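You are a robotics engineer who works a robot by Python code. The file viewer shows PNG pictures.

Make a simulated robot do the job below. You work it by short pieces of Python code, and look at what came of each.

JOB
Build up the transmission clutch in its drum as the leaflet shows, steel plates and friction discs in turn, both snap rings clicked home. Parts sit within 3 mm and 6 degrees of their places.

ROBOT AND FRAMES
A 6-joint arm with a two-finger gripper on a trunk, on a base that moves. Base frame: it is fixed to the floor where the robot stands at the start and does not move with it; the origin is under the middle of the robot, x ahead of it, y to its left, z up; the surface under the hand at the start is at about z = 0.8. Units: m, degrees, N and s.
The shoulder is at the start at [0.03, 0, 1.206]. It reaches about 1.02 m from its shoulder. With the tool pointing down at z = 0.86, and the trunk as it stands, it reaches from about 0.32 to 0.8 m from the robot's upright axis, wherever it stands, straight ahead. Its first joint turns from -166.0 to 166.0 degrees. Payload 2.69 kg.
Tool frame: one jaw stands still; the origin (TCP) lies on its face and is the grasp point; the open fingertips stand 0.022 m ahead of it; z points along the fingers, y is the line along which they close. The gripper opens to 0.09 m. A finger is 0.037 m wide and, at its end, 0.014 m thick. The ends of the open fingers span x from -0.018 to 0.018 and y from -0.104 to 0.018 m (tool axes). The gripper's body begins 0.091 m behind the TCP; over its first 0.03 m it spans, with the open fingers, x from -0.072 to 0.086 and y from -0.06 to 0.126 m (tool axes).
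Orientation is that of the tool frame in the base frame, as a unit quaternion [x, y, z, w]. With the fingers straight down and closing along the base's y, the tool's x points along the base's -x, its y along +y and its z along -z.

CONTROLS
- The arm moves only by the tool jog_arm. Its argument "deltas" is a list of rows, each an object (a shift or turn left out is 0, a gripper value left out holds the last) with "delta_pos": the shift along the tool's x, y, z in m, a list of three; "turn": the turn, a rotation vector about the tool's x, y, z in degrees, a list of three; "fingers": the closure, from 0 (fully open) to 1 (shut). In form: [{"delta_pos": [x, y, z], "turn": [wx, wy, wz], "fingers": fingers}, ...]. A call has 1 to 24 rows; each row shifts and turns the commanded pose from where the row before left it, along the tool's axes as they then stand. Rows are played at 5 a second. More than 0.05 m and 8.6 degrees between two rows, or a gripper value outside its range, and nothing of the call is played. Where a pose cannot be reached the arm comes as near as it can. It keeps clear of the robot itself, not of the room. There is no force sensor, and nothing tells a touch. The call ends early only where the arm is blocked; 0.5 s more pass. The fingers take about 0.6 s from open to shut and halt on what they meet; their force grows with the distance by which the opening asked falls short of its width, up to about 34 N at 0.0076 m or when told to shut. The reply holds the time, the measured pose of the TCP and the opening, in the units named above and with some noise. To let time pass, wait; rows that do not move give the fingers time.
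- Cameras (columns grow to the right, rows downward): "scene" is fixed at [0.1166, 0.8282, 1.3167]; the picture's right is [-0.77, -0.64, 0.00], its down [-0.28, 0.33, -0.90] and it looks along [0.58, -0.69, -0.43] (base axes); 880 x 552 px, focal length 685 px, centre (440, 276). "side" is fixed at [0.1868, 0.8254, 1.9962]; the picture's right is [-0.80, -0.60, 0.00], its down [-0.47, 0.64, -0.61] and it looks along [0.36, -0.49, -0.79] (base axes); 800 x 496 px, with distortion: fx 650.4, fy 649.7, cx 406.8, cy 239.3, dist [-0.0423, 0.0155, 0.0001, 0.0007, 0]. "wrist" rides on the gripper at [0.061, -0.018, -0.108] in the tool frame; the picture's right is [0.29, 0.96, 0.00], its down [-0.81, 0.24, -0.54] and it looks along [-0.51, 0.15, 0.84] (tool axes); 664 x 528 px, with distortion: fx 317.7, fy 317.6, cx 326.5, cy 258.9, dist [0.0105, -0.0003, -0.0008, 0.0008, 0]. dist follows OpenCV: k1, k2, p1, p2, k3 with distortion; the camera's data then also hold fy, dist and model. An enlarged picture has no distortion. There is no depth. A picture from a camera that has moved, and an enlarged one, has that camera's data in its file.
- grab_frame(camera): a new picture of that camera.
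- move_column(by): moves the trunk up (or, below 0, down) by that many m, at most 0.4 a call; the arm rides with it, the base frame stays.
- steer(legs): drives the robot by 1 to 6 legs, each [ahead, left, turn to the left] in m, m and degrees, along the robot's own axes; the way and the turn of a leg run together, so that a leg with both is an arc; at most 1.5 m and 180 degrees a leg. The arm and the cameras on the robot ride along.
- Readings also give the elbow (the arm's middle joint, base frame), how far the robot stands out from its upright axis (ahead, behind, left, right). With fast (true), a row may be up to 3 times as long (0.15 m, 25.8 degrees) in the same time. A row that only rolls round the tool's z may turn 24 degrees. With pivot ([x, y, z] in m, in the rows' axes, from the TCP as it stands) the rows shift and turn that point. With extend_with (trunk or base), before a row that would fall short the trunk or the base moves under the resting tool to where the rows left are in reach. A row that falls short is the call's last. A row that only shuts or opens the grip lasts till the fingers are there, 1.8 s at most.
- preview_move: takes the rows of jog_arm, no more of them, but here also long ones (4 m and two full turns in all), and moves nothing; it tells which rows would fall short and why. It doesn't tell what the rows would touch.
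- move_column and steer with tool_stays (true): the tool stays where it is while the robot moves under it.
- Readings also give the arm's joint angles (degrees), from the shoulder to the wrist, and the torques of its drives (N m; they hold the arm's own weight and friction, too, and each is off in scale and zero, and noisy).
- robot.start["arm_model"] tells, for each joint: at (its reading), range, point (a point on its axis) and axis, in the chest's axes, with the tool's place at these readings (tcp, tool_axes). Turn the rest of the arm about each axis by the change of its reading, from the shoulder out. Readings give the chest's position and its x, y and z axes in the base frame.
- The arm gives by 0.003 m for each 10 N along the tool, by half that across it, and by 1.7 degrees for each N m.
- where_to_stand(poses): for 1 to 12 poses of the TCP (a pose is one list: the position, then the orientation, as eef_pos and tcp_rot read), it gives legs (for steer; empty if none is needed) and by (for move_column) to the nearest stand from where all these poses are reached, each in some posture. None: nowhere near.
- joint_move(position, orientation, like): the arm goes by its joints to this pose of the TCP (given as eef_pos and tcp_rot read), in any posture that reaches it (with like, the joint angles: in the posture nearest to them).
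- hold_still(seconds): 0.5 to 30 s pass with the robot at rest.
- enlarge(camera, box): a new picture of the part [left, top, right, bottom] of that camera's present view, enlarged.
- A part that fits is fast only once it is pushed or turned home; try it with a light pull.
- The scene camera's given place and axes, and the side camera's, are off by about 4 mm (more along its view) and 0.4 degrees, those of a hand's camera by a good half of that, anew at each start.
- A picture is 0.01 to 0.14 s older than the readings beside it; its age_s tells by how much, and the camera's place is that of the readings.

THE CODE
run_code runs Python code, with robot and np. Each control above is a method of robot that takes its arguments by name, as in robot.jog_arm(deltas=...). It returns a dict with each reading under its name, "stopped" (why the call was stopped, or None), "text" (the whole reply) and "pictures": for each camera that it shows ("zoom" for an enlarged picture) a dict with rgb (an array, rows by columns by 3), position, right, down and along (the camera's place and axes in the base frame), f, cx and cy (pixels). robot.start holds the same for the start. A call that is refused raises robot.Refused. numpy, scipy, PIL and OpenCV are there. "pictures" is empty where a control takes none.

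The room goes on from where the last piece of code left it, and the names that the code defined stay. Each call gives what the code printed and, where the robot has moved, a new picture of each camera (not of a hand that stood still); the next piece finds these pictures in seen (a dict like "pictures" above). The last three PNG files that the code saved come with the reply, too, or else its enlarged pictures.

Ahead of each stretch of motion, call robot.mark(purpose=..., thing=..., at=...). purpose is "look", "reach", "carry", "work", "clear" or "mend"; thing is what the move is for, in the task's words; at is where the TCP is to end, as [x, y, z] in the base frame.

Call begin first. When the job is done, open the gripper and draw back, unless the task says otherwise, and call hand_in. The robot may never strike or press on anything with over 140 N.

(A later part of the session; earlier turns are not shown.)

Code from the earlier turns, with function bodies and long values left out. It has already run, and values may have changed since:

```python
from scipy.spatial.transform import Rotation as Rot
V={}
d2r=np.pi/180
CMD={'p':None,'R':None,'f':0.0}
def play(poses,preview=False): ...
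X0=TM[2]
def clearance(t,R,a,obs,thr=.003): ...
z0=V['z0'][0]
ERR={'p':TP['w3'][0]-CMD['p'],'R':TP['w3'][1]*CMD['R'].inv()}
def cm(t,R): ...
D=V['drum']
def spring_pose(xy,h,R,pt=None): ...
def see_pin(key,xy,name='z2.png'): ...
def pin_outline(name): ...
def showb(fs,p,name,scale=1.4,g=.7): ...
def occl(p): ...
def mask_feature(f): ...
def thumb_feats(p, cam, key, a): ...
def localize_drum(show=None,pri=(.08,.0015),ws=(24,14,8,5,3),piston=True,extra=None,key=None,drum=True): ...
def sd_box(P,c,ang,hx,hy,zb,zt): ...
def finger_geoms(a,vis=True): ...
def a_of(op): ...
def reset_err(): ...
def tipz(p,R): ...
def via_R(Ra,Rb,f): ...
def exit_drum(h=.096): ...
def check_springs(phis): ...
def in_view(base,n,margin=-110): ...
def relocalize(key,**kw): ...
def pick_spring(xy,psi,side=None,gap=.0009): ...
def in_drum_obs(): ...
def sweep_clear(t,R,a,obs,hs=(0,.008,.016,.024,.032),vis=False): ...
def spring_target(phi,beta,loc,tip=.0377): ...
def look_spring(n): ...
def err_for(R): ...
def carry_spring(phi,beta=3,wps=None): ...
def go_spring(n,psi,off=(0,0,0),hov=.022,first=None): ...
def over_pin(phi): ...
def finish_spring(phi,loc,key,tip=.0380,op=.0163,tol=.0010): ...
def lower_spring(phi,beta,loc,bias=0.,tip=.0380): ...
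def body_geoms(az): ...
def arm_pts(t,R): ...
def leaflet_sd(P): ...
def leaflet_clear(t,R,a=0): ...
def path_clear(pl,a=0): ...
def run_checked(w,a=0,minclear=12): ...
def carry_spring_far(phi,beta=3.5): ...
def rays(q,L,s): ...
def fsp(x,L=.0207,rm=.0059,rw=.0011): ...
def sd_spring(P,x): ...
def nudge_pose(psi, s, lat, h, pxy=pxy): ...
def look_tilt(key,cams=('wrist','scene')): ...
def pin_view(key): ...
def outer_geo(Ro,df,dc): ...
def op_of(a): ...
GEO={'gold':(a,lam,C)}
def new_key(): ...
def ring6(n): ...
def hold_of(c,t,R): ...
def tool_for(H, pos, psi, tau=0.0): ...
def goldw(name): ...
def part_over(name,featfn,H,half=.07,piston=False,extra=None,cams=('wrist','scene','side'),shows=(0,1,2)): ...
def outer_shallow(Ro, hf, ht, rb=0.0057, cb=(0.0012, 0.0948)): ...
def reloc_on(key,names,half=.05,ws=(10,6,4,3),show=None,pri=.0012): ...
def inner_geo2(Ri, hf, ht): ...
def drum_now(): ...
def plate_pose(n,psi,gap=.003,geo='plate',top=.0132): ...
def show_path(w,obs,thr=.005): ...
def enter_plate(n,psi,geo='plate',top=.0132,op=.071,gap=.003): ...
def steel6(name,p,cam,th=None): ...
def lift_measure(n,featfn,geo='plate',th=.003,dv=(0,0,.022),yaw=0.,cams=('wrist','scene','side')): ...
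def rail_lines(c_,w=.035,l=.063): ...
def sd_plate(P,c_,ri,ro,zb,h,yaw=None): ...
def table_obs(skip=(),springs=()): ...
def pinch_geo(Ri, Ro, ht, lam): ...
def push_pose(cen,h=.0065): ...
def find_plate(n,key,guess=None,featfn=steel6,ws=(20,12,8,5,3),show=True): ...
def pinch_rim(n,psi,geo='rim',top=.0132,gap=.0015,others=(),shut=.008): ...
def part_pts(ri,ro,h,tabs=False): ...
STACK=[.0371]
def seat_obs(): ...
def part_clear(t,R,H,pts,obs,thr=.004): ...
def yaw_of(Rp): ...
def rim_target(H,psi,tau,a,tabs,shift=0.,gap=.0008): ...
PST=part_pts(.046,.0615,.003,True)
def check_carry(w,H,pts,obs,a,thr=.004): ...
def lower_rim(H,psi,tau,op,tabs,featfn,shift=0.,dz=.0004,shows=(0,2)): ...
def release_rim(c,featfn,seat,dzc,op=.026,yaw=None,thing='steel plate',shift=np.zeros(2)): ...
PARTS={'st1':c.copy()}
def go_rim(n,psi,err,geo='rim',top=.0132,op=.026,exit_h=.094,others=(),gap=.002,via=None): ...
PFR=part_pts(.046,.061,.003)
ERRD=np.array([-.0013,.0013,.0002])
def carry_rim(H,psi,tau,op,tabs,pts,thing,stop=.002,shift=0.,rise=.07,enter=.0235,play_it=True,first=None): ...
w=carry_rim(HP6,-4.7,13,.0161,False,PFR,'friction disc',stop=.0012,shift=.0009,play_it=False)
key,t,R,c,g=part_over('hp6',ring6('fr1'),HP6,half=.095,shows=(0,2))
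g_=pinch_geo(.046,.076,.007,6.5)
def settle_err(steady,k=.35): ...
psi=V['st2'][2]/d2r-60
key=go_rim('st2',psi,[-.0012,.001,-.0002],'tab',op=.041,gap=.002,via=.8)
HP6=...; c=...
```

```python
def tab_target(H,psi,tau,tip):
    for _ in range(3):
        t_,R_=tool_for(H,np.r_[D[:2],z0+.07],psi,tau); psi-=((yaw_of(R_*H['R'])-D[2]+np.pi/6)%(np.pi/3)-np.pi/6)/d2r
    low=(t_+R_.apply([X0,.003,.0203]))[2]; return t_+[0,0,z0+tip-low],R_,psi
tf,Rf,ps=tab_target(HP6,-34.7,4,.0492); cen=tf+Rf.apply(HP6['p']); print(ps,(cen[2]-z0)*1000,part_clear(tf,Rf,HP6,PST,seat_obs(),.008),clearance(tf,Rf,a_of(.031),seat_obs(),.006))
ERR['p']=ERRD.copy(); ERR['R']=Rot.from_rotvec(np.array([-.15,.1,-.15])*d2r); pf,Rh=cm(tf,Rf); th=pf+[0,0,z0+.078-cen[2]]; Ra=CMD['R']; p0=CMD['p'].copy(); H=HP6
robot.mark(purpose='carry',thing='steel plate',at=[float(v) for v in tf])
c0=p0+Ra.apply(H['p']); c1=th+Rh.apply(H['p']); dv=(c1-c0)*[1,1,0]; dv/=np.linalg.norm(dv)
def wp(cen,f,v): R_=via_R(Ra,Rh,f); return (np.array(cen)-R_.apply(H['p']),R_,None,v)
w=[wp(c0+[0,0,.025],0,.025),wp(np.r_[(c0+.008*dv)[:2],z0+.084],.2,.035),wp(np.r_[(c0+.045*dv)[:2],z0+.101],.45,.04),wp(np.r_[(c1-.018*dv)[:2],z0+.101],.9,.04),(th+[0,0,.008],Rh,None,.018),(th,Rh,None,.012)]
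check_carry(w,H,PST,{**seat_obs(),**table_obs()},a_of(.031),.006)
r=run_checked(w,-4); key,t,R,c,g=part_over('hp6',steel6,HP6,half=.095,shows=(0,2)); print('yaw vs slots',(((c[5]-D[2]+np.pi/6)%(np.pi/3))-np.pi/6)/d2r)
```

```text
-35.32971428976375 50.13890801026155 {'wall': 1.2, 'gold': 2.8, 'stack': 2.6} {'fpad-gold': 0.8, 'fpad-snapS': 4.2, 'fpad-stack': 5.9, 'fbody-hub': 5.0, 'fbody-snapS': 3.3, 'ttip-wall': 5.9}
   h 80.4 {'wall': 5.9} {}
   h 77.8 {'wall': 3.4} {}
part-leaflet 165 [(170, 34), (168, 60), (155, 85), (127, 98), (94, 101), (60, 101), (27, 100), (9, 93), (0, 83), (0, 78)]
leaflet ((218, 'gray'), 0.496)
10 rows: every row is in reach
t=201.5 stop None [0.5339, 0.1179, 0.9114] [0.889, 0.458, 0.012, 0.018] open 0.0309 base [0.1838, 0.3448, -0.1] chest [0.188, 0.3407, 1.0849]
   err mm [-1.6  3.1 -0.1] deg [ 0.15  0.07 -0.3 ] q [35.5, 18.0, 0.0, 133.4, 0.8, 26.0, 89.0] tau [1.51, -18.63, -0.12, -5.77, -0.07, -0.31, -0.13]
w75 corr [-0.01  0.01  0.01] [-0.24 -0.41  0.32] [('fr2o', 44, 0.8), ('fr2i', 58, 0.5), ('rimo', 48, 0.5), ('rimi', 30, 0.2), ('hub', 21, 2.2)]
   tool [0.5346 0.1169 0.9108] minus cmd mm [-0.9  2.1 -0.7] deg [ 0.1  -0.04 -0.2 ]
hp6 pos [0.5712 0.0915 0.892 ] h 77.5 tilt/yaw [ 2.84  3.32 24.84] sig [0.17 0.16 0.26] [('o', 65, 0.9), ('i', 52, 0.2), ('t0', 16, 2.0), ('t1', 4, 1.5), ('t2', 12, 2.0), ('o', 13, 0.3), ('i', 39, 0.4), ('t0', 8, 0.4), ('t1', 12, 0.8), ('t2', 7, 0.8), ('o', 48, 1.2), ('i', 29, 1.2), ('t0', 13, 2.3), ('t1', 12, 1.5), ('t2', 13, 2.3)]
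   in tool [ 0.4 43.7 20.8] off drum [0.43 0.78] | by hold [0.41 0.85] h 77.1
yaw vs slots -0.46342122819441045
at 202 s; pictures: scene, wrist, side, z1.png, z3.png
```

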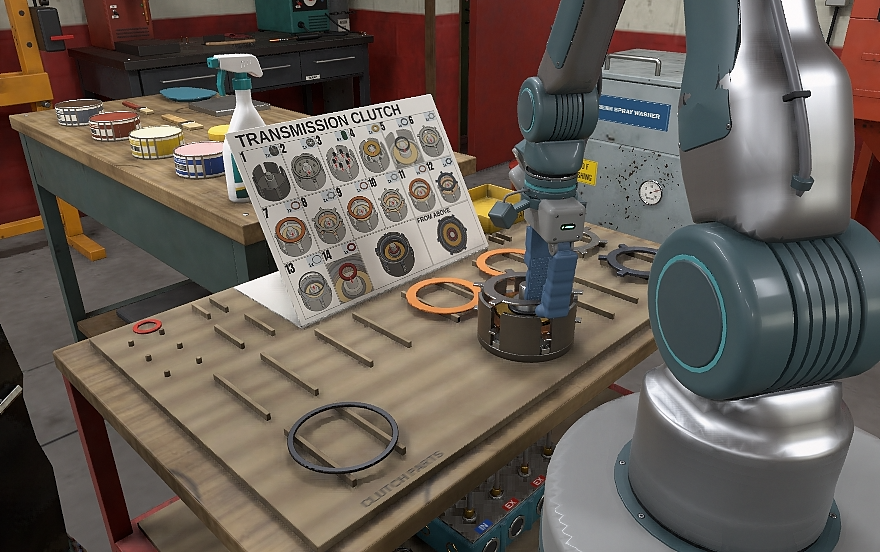

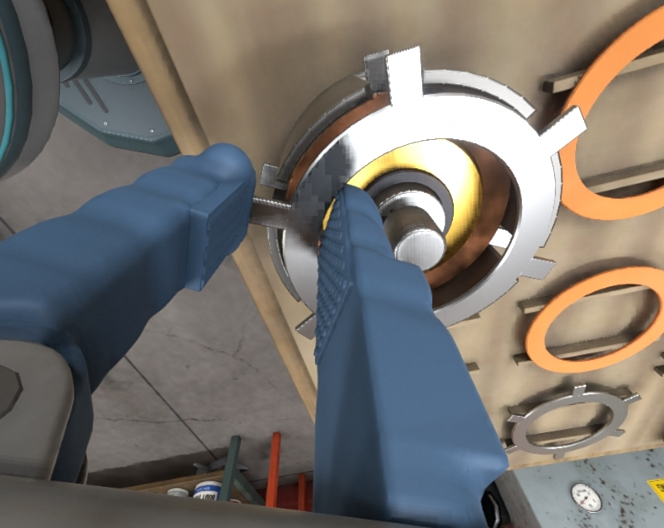

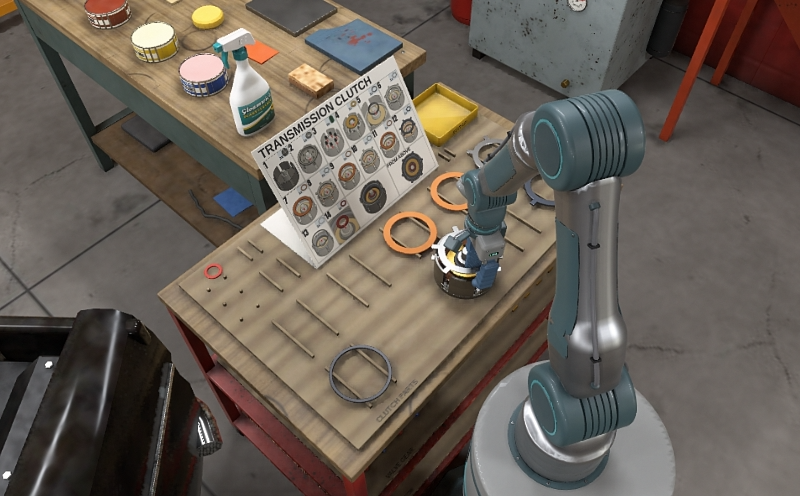

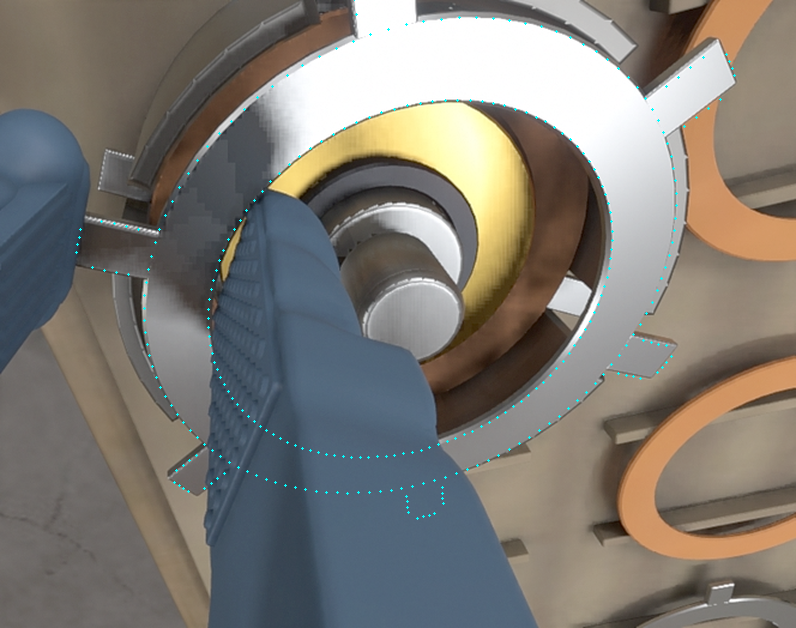

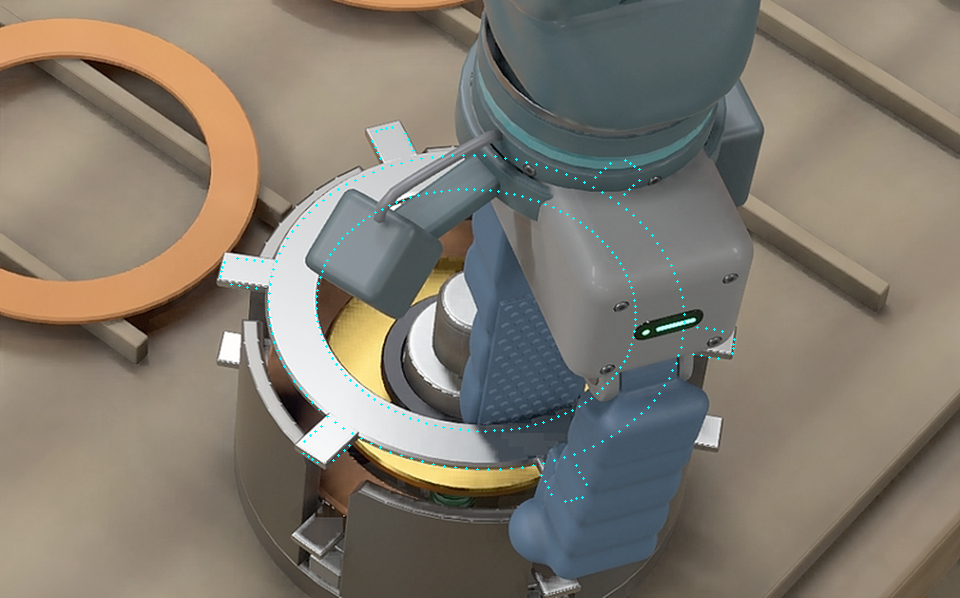

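```python
ERR['p']=np.array([-.0011,.0018,0]); p1,R1=cm(tf,Rf); R1=Rot.from_rotvec([0,0,.15*d2r])*R1; Hh=CMD['p'][2]-p1[2]; print((p1-CMD['p'])*1000)
r=play([(p1+[0,0,Hh*f],R1,None) for f in(.93,.76,.54,.32,.14,.03,0)])
key,t,R,c,g=part_over('hp6',steel6,HP6,half=.095,shows=(0,2)); print('yaw vs slots',(((c[5]-D[2]+np.pi/6)%(np.pi/3))-np.pi/6)/d2r,clearance(t,R,a_of(.031),seat_obs(),.004),part_clear(t,R,hold_of(c,t,R),PST,seat_obs(),.006))
if np.linalg.norm(c[:2]-D[:2])<.0012 and c[2]-z0<.053: c=release_rim(c,steel6,.0432,0,op=.040,shift=c[:2]-D[:2])
```

```text
[ -0.2     -0.5    -27.6611]
t=203.1 stop None [0.5337, 0.116, 0.8841] [0.888, 0.459, 0.008, 0.022] open 0.0309 base [0.1838, 0.3449, -0.1] chest [0.1881, 0.3407, 1.0849]
   err mm [-1.6  1.7  0.3] deg [-0.22  0.13 -0.36] q [35.3, 21.7, 0.0, 134.1, -0.7, 21.4, 90.5] tau [2.08, -19.39, -0.24, -5.22, -0.02, -0.31, -0.14]
w76 corr [-0.   -0.02  0.  ] [-0.56 -0.3  -0.52] [('fr2o', 29, 1.1), ('fr2i', 36, 0.3), ('fr3o', 77, 0.8), ('fr3i', 85, 0.3), ('rimo', 43, 0.5), ('rimi', 57, 0.2), ('hub', 22, 2.0)]
   tool [0.534  0.1162 0.8842] minus cmd mm [-1.3  1.9  0.4] deg [-0.18  0.09 -0.43]
hp6 pos [0.5708 0.0904 0.8651] h 50.6 tilt/yaw [ 2.24  3.77 25.12] sig [0.12 0.12 0.2 ] [('o', 51, 0.2), ('i', 57, 0.2), ('t0', 11, 0.5), ('t1', 4, 1.3), ('t2', 7, 0.5), ('o', 20, 0.1), ('i', 29, 0.2), ('t0', 6, 0.3), ('t1', 10, 0.9), ('t2', 9, 0.7), ('o', 41, 1.0), ('i', 46, 0.3), ('t0', 15, 0.8), ('t1', 15, 0.5), ('t2', 9, 0.8)]
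   in tool [ 0.4 44.  21.2] off drum [ 0.03 -0.32] | by hold [-0.25 -0.09] h 50.5
yaw vs slots -0.18149962157342872 {'fpad-gold': 1.1, 'fbody-snapS': 3.7} {'wall': 0.8, 'gold': 2.7, 'stack': 2.7}
t=203.9 stop None [0.5338, 0.1158, 0.8841] [0.888, 0.458, 0.008, 0.021] open 0.0403 base [0.1838, 0.3448, -0.1] chest [0.1879, 0.3408, 1.085]
   err mm [-1.5  1.5  0.3] deg [-0.12  0.18 -0.46] q [35.3, 21.8, 0.0, 134.0, -0.6, 21.5, 90.5] tau [1.97, -18.3, -0.3, -4.63, -0.16, -0.22, -0.08]
w77 corr [-0.   -0.02  0.  ] [-0.55 -0.34 -0.54] [('fr2o', 29, 1.1), ('fr2i', 36, 0.4), ('fr3o', 76, 0.8), ('fr3i', 84, 0.3), ('rimo', 47, 0.4), ('rimi', 59, 0.2), ('hub', 18, 2.1)]
   tool [0.5342 0.116  0.8842] minus cmd mm [-1.1  1.7  0.3] deg [-0.12  0.13 -0.44]
hp6 pos [0.5702 0.0908 0.8582] h 43.7 tilt/yaw [-0.01  0.15 25.  ] sig [0.11 0.13 0.25] [('o', 45, 0.2), ('i', 64, 0.2), ('t0', 10, 0.3), ('t1', 5, 0.3), ('t2', 6, 0.3), ('o', 19, 0.2), ('i', 35, 0.2), ('t0', 7, 0.5), ('t1', 10, 0.5), ('t2', 8, 0.7), ('o', 31, 0.2), ('i', 43, 0.2), ('t0', 15, 0.4), ('t1', 16, 0.3), ('t2', 10, 0.4)]
off [-0.569   0.1351]
at 204 s; pictures: scene, wrist, side, z1.png, z2.png, z3.png
```

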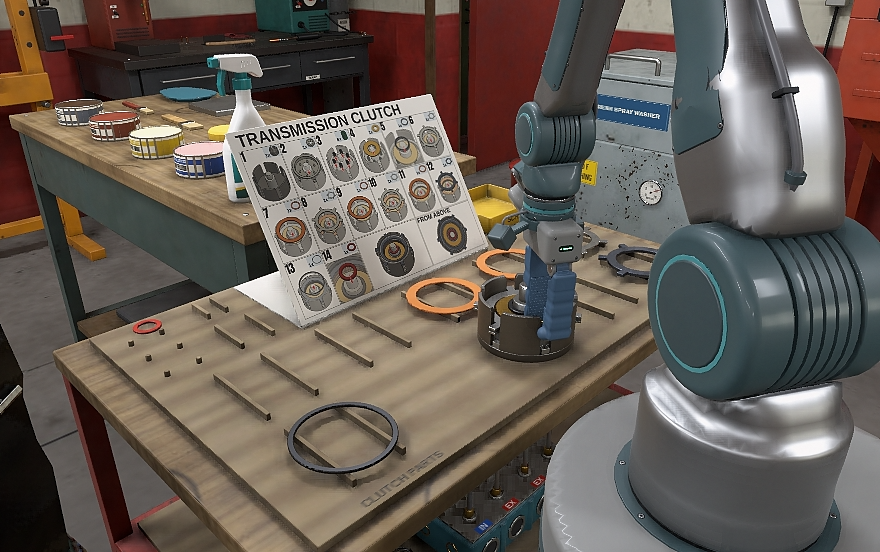

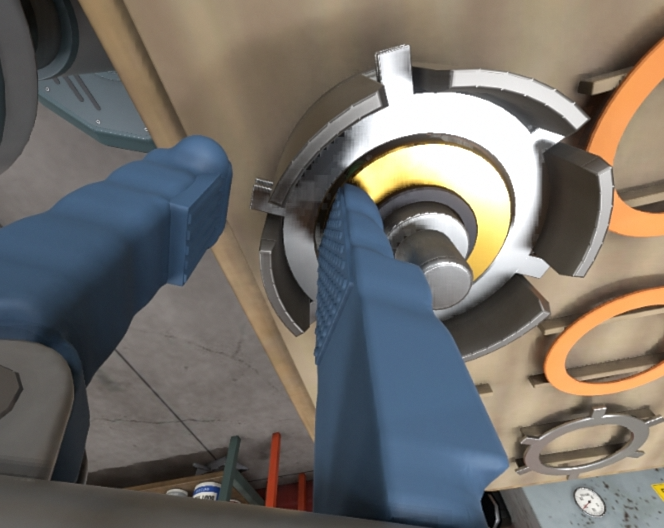

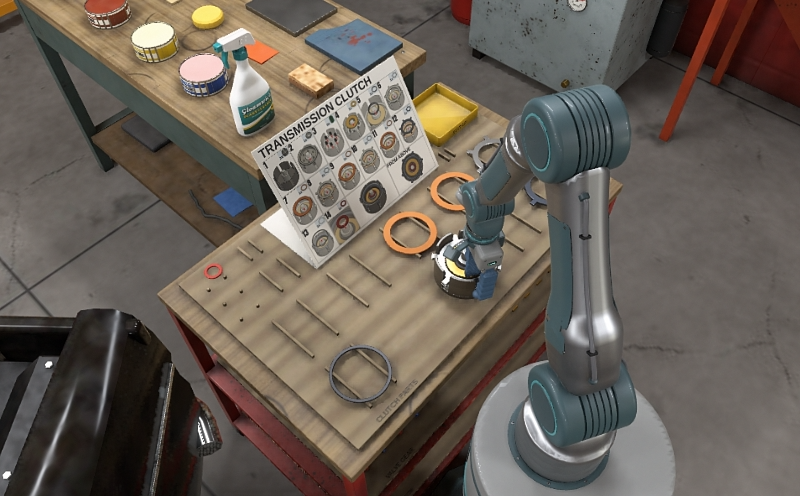

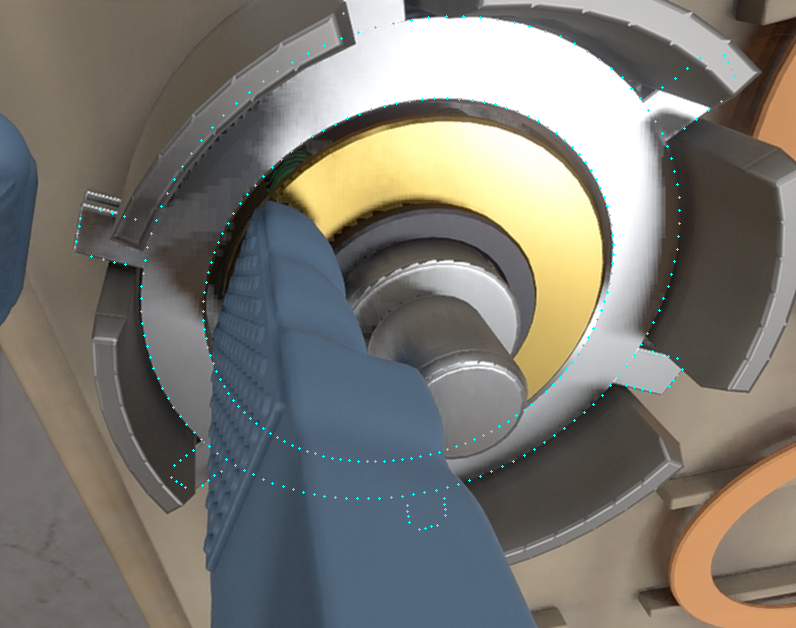

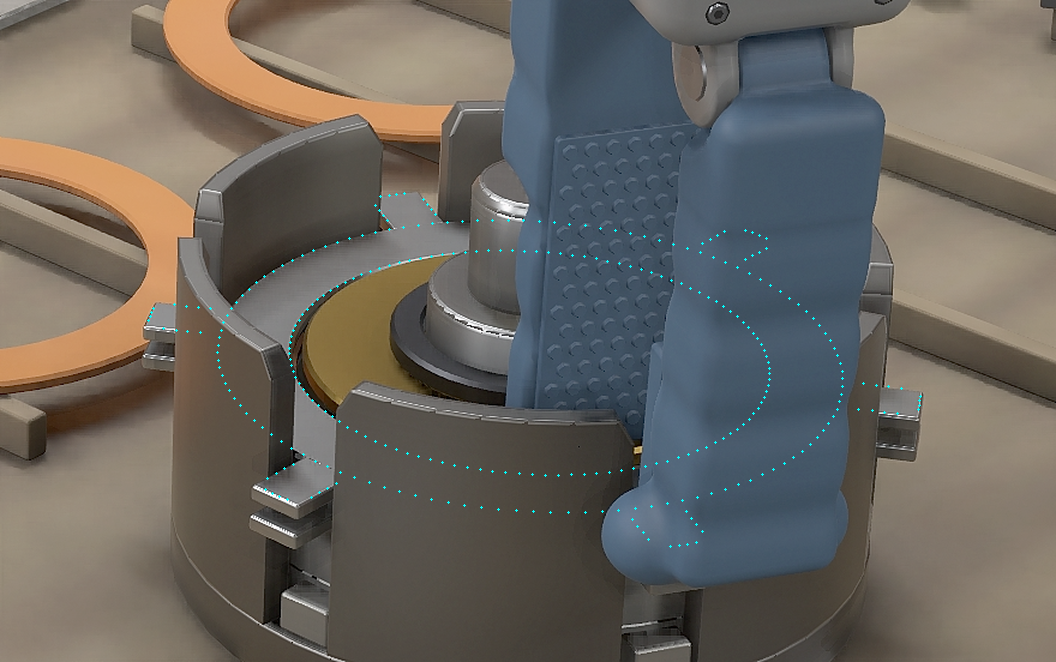

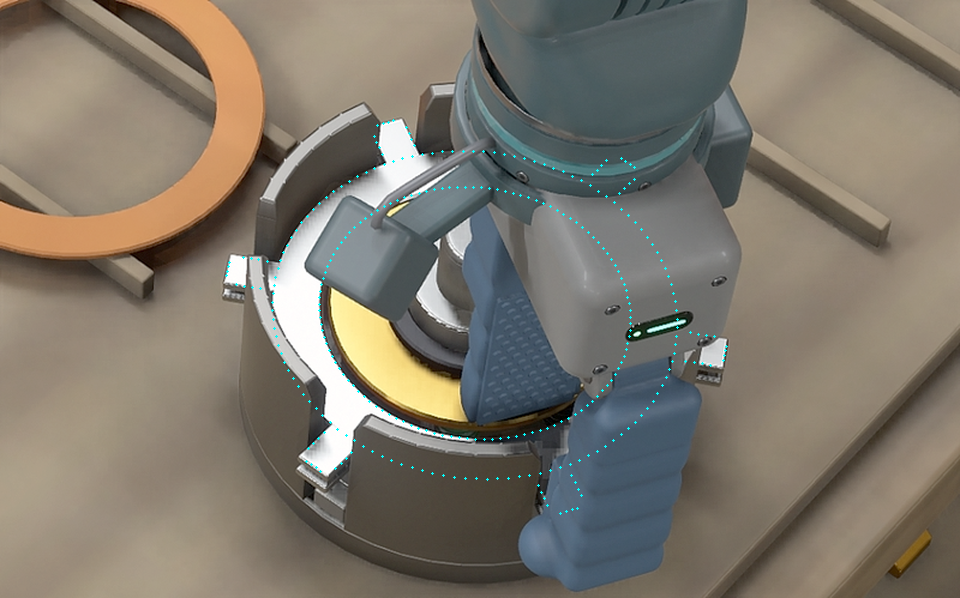

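```python
STACK[-1]=.0437; STACK.append(.0467); PARTS['st2']=c.copy(); V['dfr'][:]=[.0614,.0455,.0032]
key=go_rim('fr3',-4.7,[-.0016,.0018,.0003],'rimf',top=.0134,others=['st3'],gap=.002,exit_h=.095)
if key:
    settle_err([-.0016,.0018,.0003],.5); r=pinch_rim('fr3',-4.7,'rimf',top=.0134,others=['st3'],gap=.002)
    if r is not None and .0145<r['opening']<.02: HP6,c=lift_measure('fr3',ring6('fr3'),geo='rimf',dv=(-.001,.001,.014))
```

```text
[63, 88, 94, 93, 92, 84, 65, 46, 29, 22]
leaflet ((74, 'gray'), 0.606)
10 rows: every row is in reach
t=206.3 stop None [0.6755, -0.0899, 0.8571] [0.735, 0.675, 0.042, 0.045] open 0.0268 base [0.1838, 0.3449, -0.1] chest [0.1889, 0.3398, 1.0856]
   err mm [-1.6 -0.8  1.7] deg [-0.25  0.04 -0.32] q [45.0, 45.9, 0.0, 90.7, 7.6, 38.2, 44.0] tau [1.64, -29.31, -0.24, -7.21, -0.07, -0.21, -0.07]
w78 corr [-0.02  0.3  -0.81] [('fr3o', 97, 0.3), ('fr3i', 89, 0.4), ('st3o', 16, 0.2), ('st3i', 22, 0.2), ('st3t0', 12, 2.3)]
minus cmd [-1.8437 -0.4202  1.4099]
part vs hover pose [ 2.3 -2.1  1.2]
corr [  0.1   1.1 -19.6]
t=207.4 stop None [0.6756, -0.0887, 0.8365] [0.733, 0.678, 0.042, 0.044] open 0.0268 base [0.1838, 0.3448, -0.1] chest [0.189, 0.3397, 1.0855]
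   err mm [-1.6 -0.8  0.6] deg [ 0.01  0.02 -0.1 ] q [44.8, 47.6, 0.0, 91.0, 8.0, 36.2, 43.3] tau [1.65, -29.93, 0.0, -6.93, 0.02, -0.33, -0.12]
w79 corr [-1.33 -0.4  -0.8 ] [('fr3o', 95, 0.4), ('fr3i', 89, 0.8), ('st3o', 9, 0.8), ('st3i', 41, 2.5), ('st3t0', 12, 1.4)]
minus cmd [-1.4879  0.9078  1.1648]
part vs grip pose mm [-0.4 -2.3  0.3]
t=208.1 stop None [0.6738, -0.0887, 0.836] [0.733, 0.678, 0.044, 0.045] open 0.0157 base [0.1838, 0.3448, -0.1] chest [0.1889, 0.3397, 1.0856]
   err mm [-1.6 -0.9  0.3] deg [ 0.08 -0.23 -0.1 ] q [45.0, 47.4, 0.0, 91.5, 8.3, 35.8, 42.9] tau [2.41, -29.25, -0.23, -6.48, -0.04, -0.06, -0.2]
t=209.1 stop None [0.6717, -0.0871, 0.8495] [0.732, 0.678, 0.042, 0.044] open 0.0157 base [0.1838, 0.3449, -0.1] chest [0.1889, 0.3398, 1.0856]
   err mm [-2.7 -0.3 -0.2] deg [ 0.01  0.01 -0.03] q [45.0, 46.0, 0.0, 91.8, 7.7, 37.1, 43.3] tau [2.32, -29.28, -0.1, -7.75, 0.14, -0.12, -0.13]
w80 corr [-0.01  0.01 -0.01] [-0.55 -0.65  0.31] [('st3o', 26, 2.0), ('st3i', 42, 2.6), ('st3t0', 12, 1.0), ('presso', 31, 0.2), ('pressi', 38, 0.3)]
minus cmd [-2.2524  0.7605  0.8105]
hp6 pos [ 0.7185 -0.0888  0.8377] h 23.2 tilt/yaw [-0.04  0.22 -0.01] sig [0.15 0.15 0.17] [('fr3o', 86, 1.3), ('fr3i', 79, 1.0), ('fr3o', 85, 1.0), ('fr3i', 104, 0.4), ('fr3o', 101, 0.8), ('fr3i', 104, 0.7)]
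in tool [ 0.8 44.6 18.3] open 0.0157
at 209 s; pictures: scene, wrist, side, z1.png, z2.png
```

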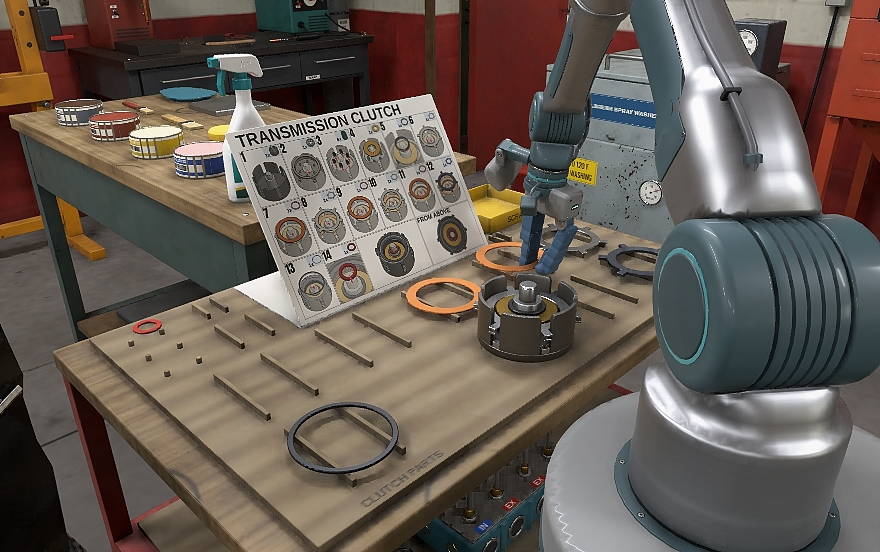

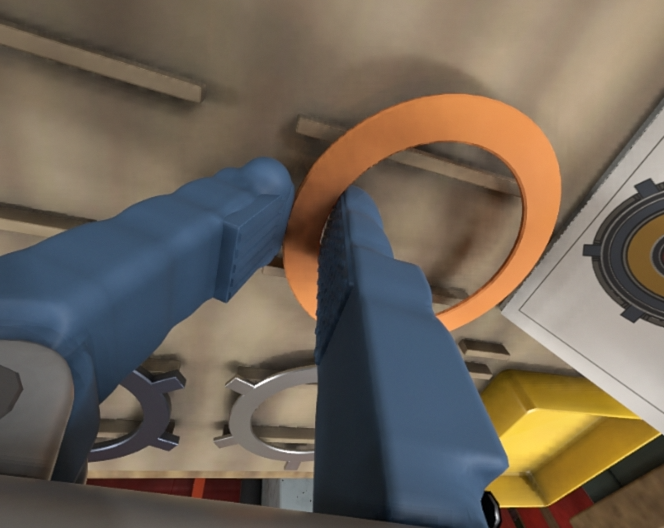

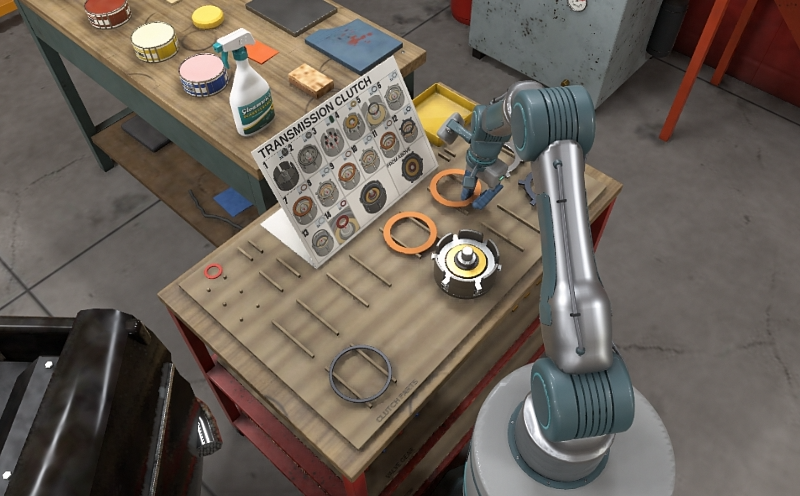

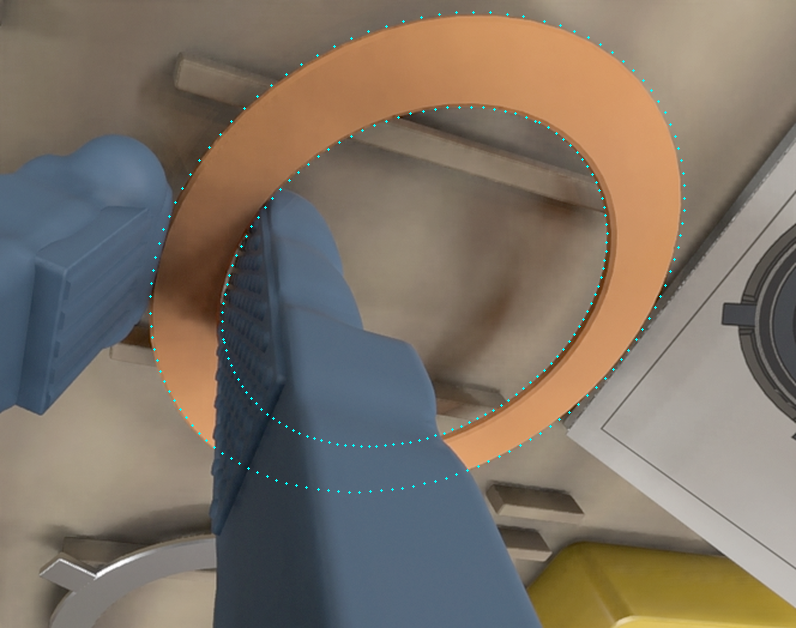

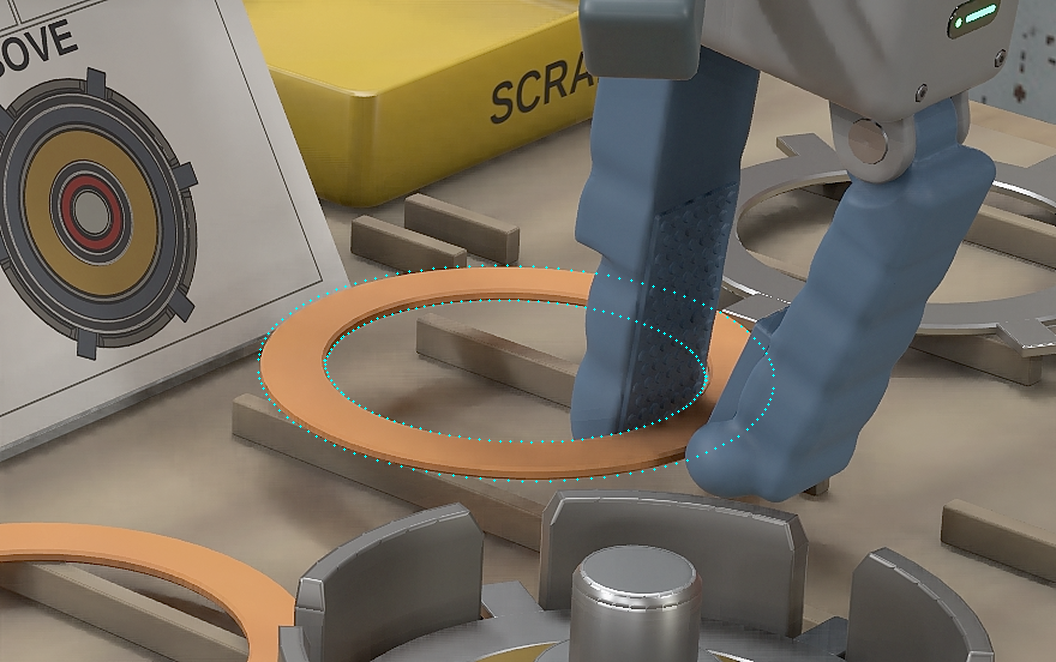

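```python
w=carry_rim(HP6,-4.7,11.5,.0157,False,PFR,'friction disc',stop=.0008,shift=.0008,play_it=False)
tf,Rf,_=rim_target(HP6,-4.7,11.5,a_of(.0157),False,.0008); print(part_clear(tf,Rf,HP6,PFR,seat_obs(),.008))
r=run_checked(w,-13)
key,t,R,c,g=part_over('hp6',ring6('fr3'),HP6,half=.095,shows=(0,2)); print('fingers',clearance(t,R,a_of(.0157),seat_obs(),.005),part_clear(t,R,hold_of(c,t,R),PFR,seat_obs(),.006))
```

```text
h 79.7 {'wall': 2.9} {}
   h 75.8 {'wall': 2.5} {}
   h 72.0 {'wall': 2.4} {}
   h 68.1 {'wall': 2.4} {}
   h 64.3 {'wall': 2.4} {}
   h 62.5 {'wall': 2.4} {}
   h 60.6 {'wall': 2.4, 'stack': 2.0} {'ttip-wall': 2.0, 'tcap-wall': 1.5}
part-leaflet 32 [(228, 33), (211, 55), (182, 79), (149, 97), (112, 104), (74, 105), (36, 106), (12, 100), (2, 89), (1, 80), (1, 72), (1, 64), (1, 61)]
{'wall': 2.6, 'gold': 4.0, 'stack': 1.1}
leaflet ((81, 'gray'), 0.597)
13 rows: every row is in reach
t=212.2 stop None [0.5285, 0.0945, 0.898] [0.735, 0.677, -0.022, -0.031] open 0.0157 base [0.1838, 0.3449, -0.1] chest [0.1894, 0.3413, 1.0856]
   err mm [-1.3  2.4  1.3] deg [ 0.09 -0.04 -0.18] q [37.3, 23.1, 0.0, 127.7, -3.4, 33.0, 60.2] tau [1.65, -19.92, -0.04, -5.81, -0.21, 0.13, -0.07]
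w81 corr [ 0.02 -0.   -0.04] [-1.85  0.68 -0.37] [('fr2o', 55, 0.7), ('fr2i', 60, 0.6), ('rimo', 46, 0.7), ('rimi', 45, 0.2), ('hub', 13, 2.6)]
   tool [0.5288 0.0937 0.8973] minus cmd mm [-1.1  1.6  0.6] deg [ 0.03  0.01 -0.19]
hp6 pos [0.5709 0.0909 0.8761] h 61.6 tilt/yaw [ 1.2  11.84 -0.23] sig [0.14 0.16 0.16] [('fr3o', 82, 1.7), ('fr3i', 64, 0.9), ('fr3o', 53, 0.5), ('fr3i', 92, 0.5), ('fr3o', 82, 0.9), ('fr3i', 91, 0.5)]
   in tool [ 0.5 43.7 17.9] off drum [0.08 0.16] | by hold [1.02 0.36] h 61.2
fingers {'ttip-wall': 2.4, 'tcap-wall': 1.9} {'wall': 2.7, 'gold': 4.5, 'stack': 2.4}
at 212 s; pictures: scene, wrist, side, z1.png, z3.png
```

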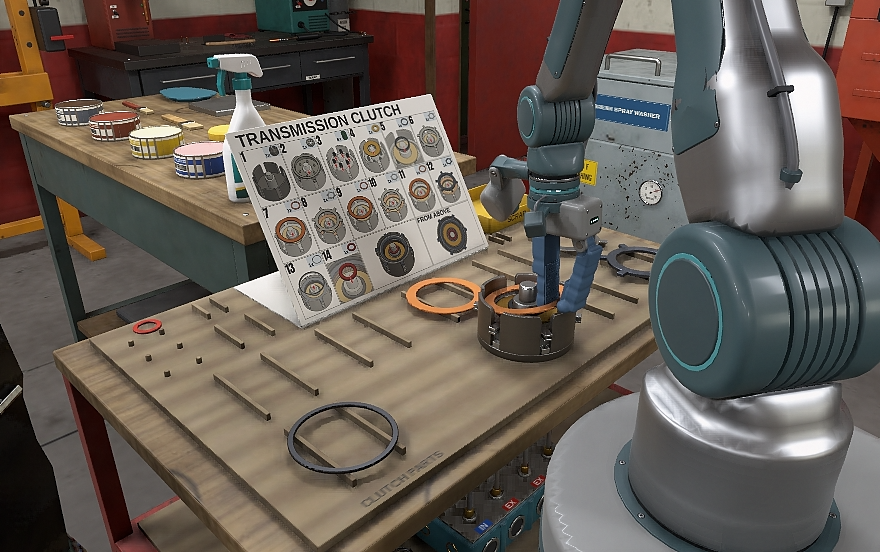

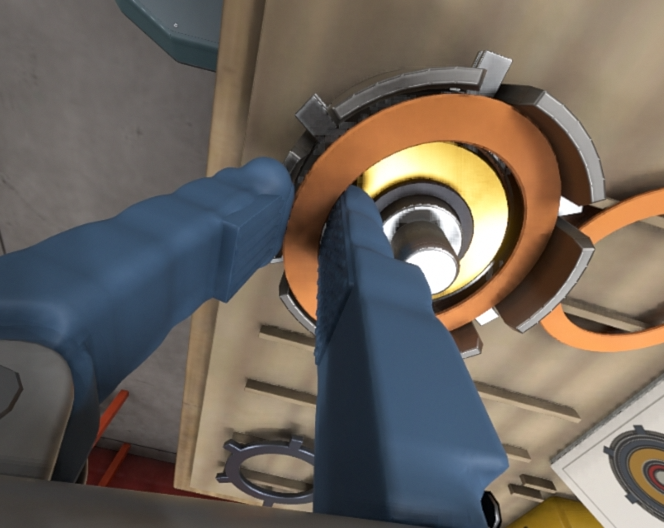

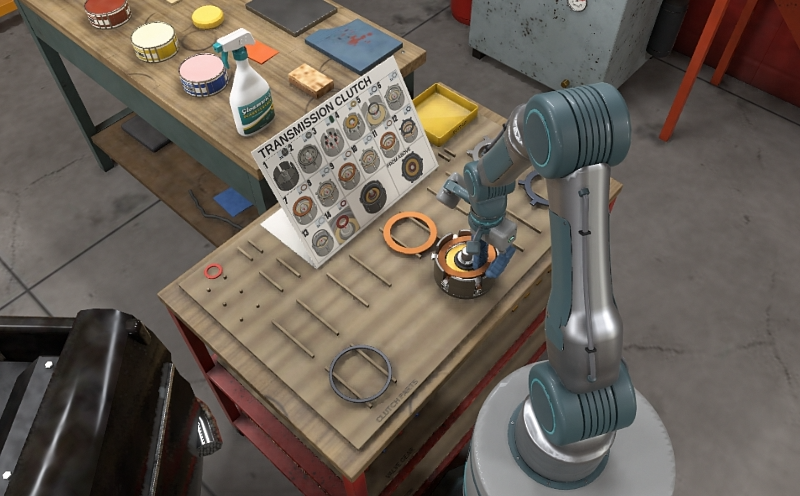

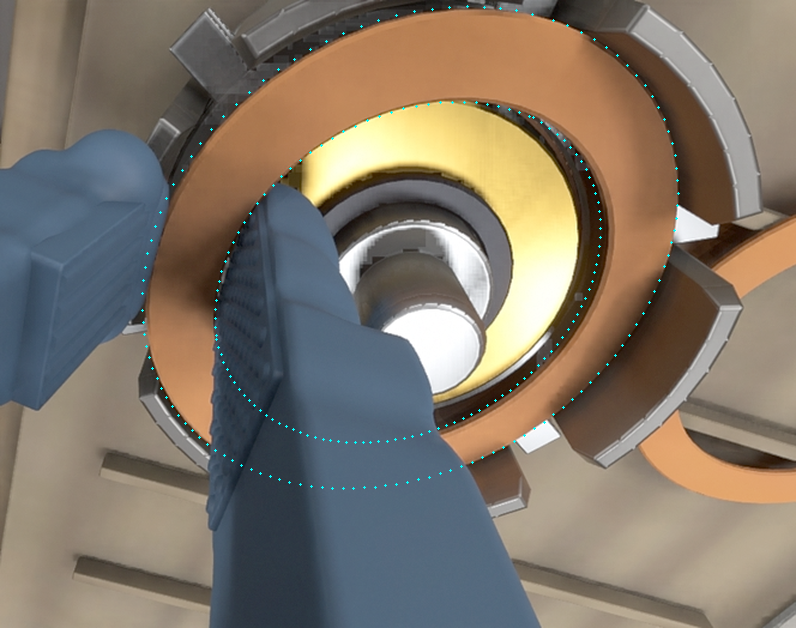

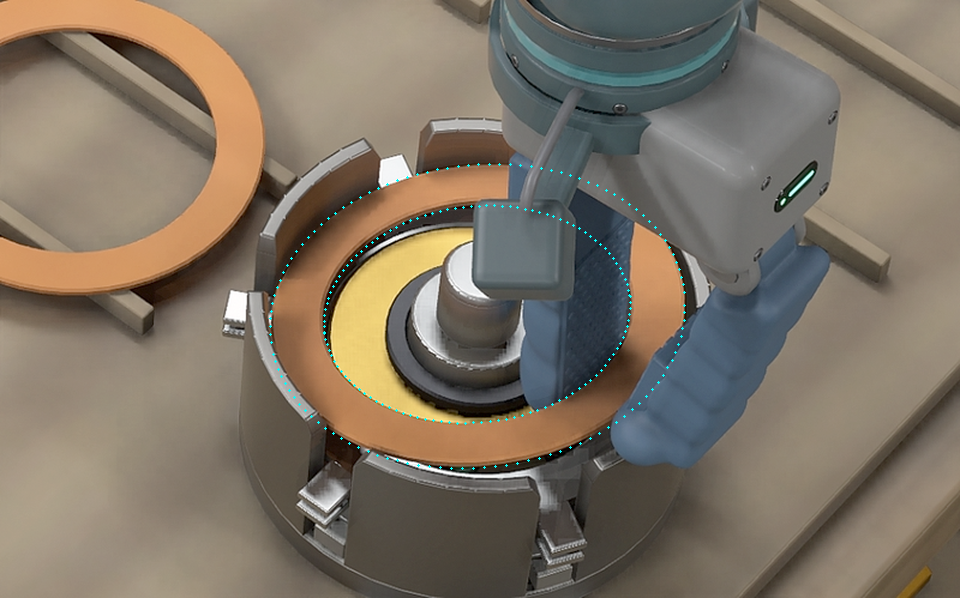

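```python
import inspect
c=release_rim(c,ring6('fr3'),.0467,0,thing='friction disc',shift=c[:2]-D[:2])
print((c[2]-z0)*1000, c[3:]/d2r)
```

```text
t=212.7 stop None [0.5286, 0.094, 0.8961] [0.735, 0.677, -0.022, -0.032] open 0.0262 base [0.1838, 0.3449, -0.1] chest [0.1894, 0.3413, 1.0856]
   err mm [-1.2  1.9 -0.6] deg [ 0.18  0.04 -0.18] q [37.4, 23.2, 0.0, 127.6, -3.4, 33.1, 60.1] tau [1.96, -19.73, -0.18, -5.11, -0.07, -0.04, -0.09]
w82 corr [ 0.01 -0.01 -0.02] [0.05 1.31 0.92] [('fr2o', 50, 0.3), ('fr2i', 59, 0.6), ('rimo', 49, 0.5), ('rimi', 55, 0.2), ('hub', 8, 2.5)]
   tool [0.5286 0.0931 0.8973] minus cmd mm [-1.3  1.1  0.5] deg [ 0.06 -0.01 -0.17]
hp6 pos [0.5702 0.0904 0.8612] h 46.7 tilt/yaw [-0.07 -0.18 25.29] sig [0.13 0.13 0.19] [('fr3o', 87, 0.9), ('fr3i', 78, 0.9), ('fr3o', 41, 1.4), ('fr3i', 60, 0.5), ('fr3o', 63, 0.6), ('fr3i', 86, 0.7)]
off [-0.5732 -0.2527]
46.68248696607557 [-0.072  -0.1769 25.2945]
at 213 s; pictures: scene, wrist, side, z1.png, z2.png, z3.png
```

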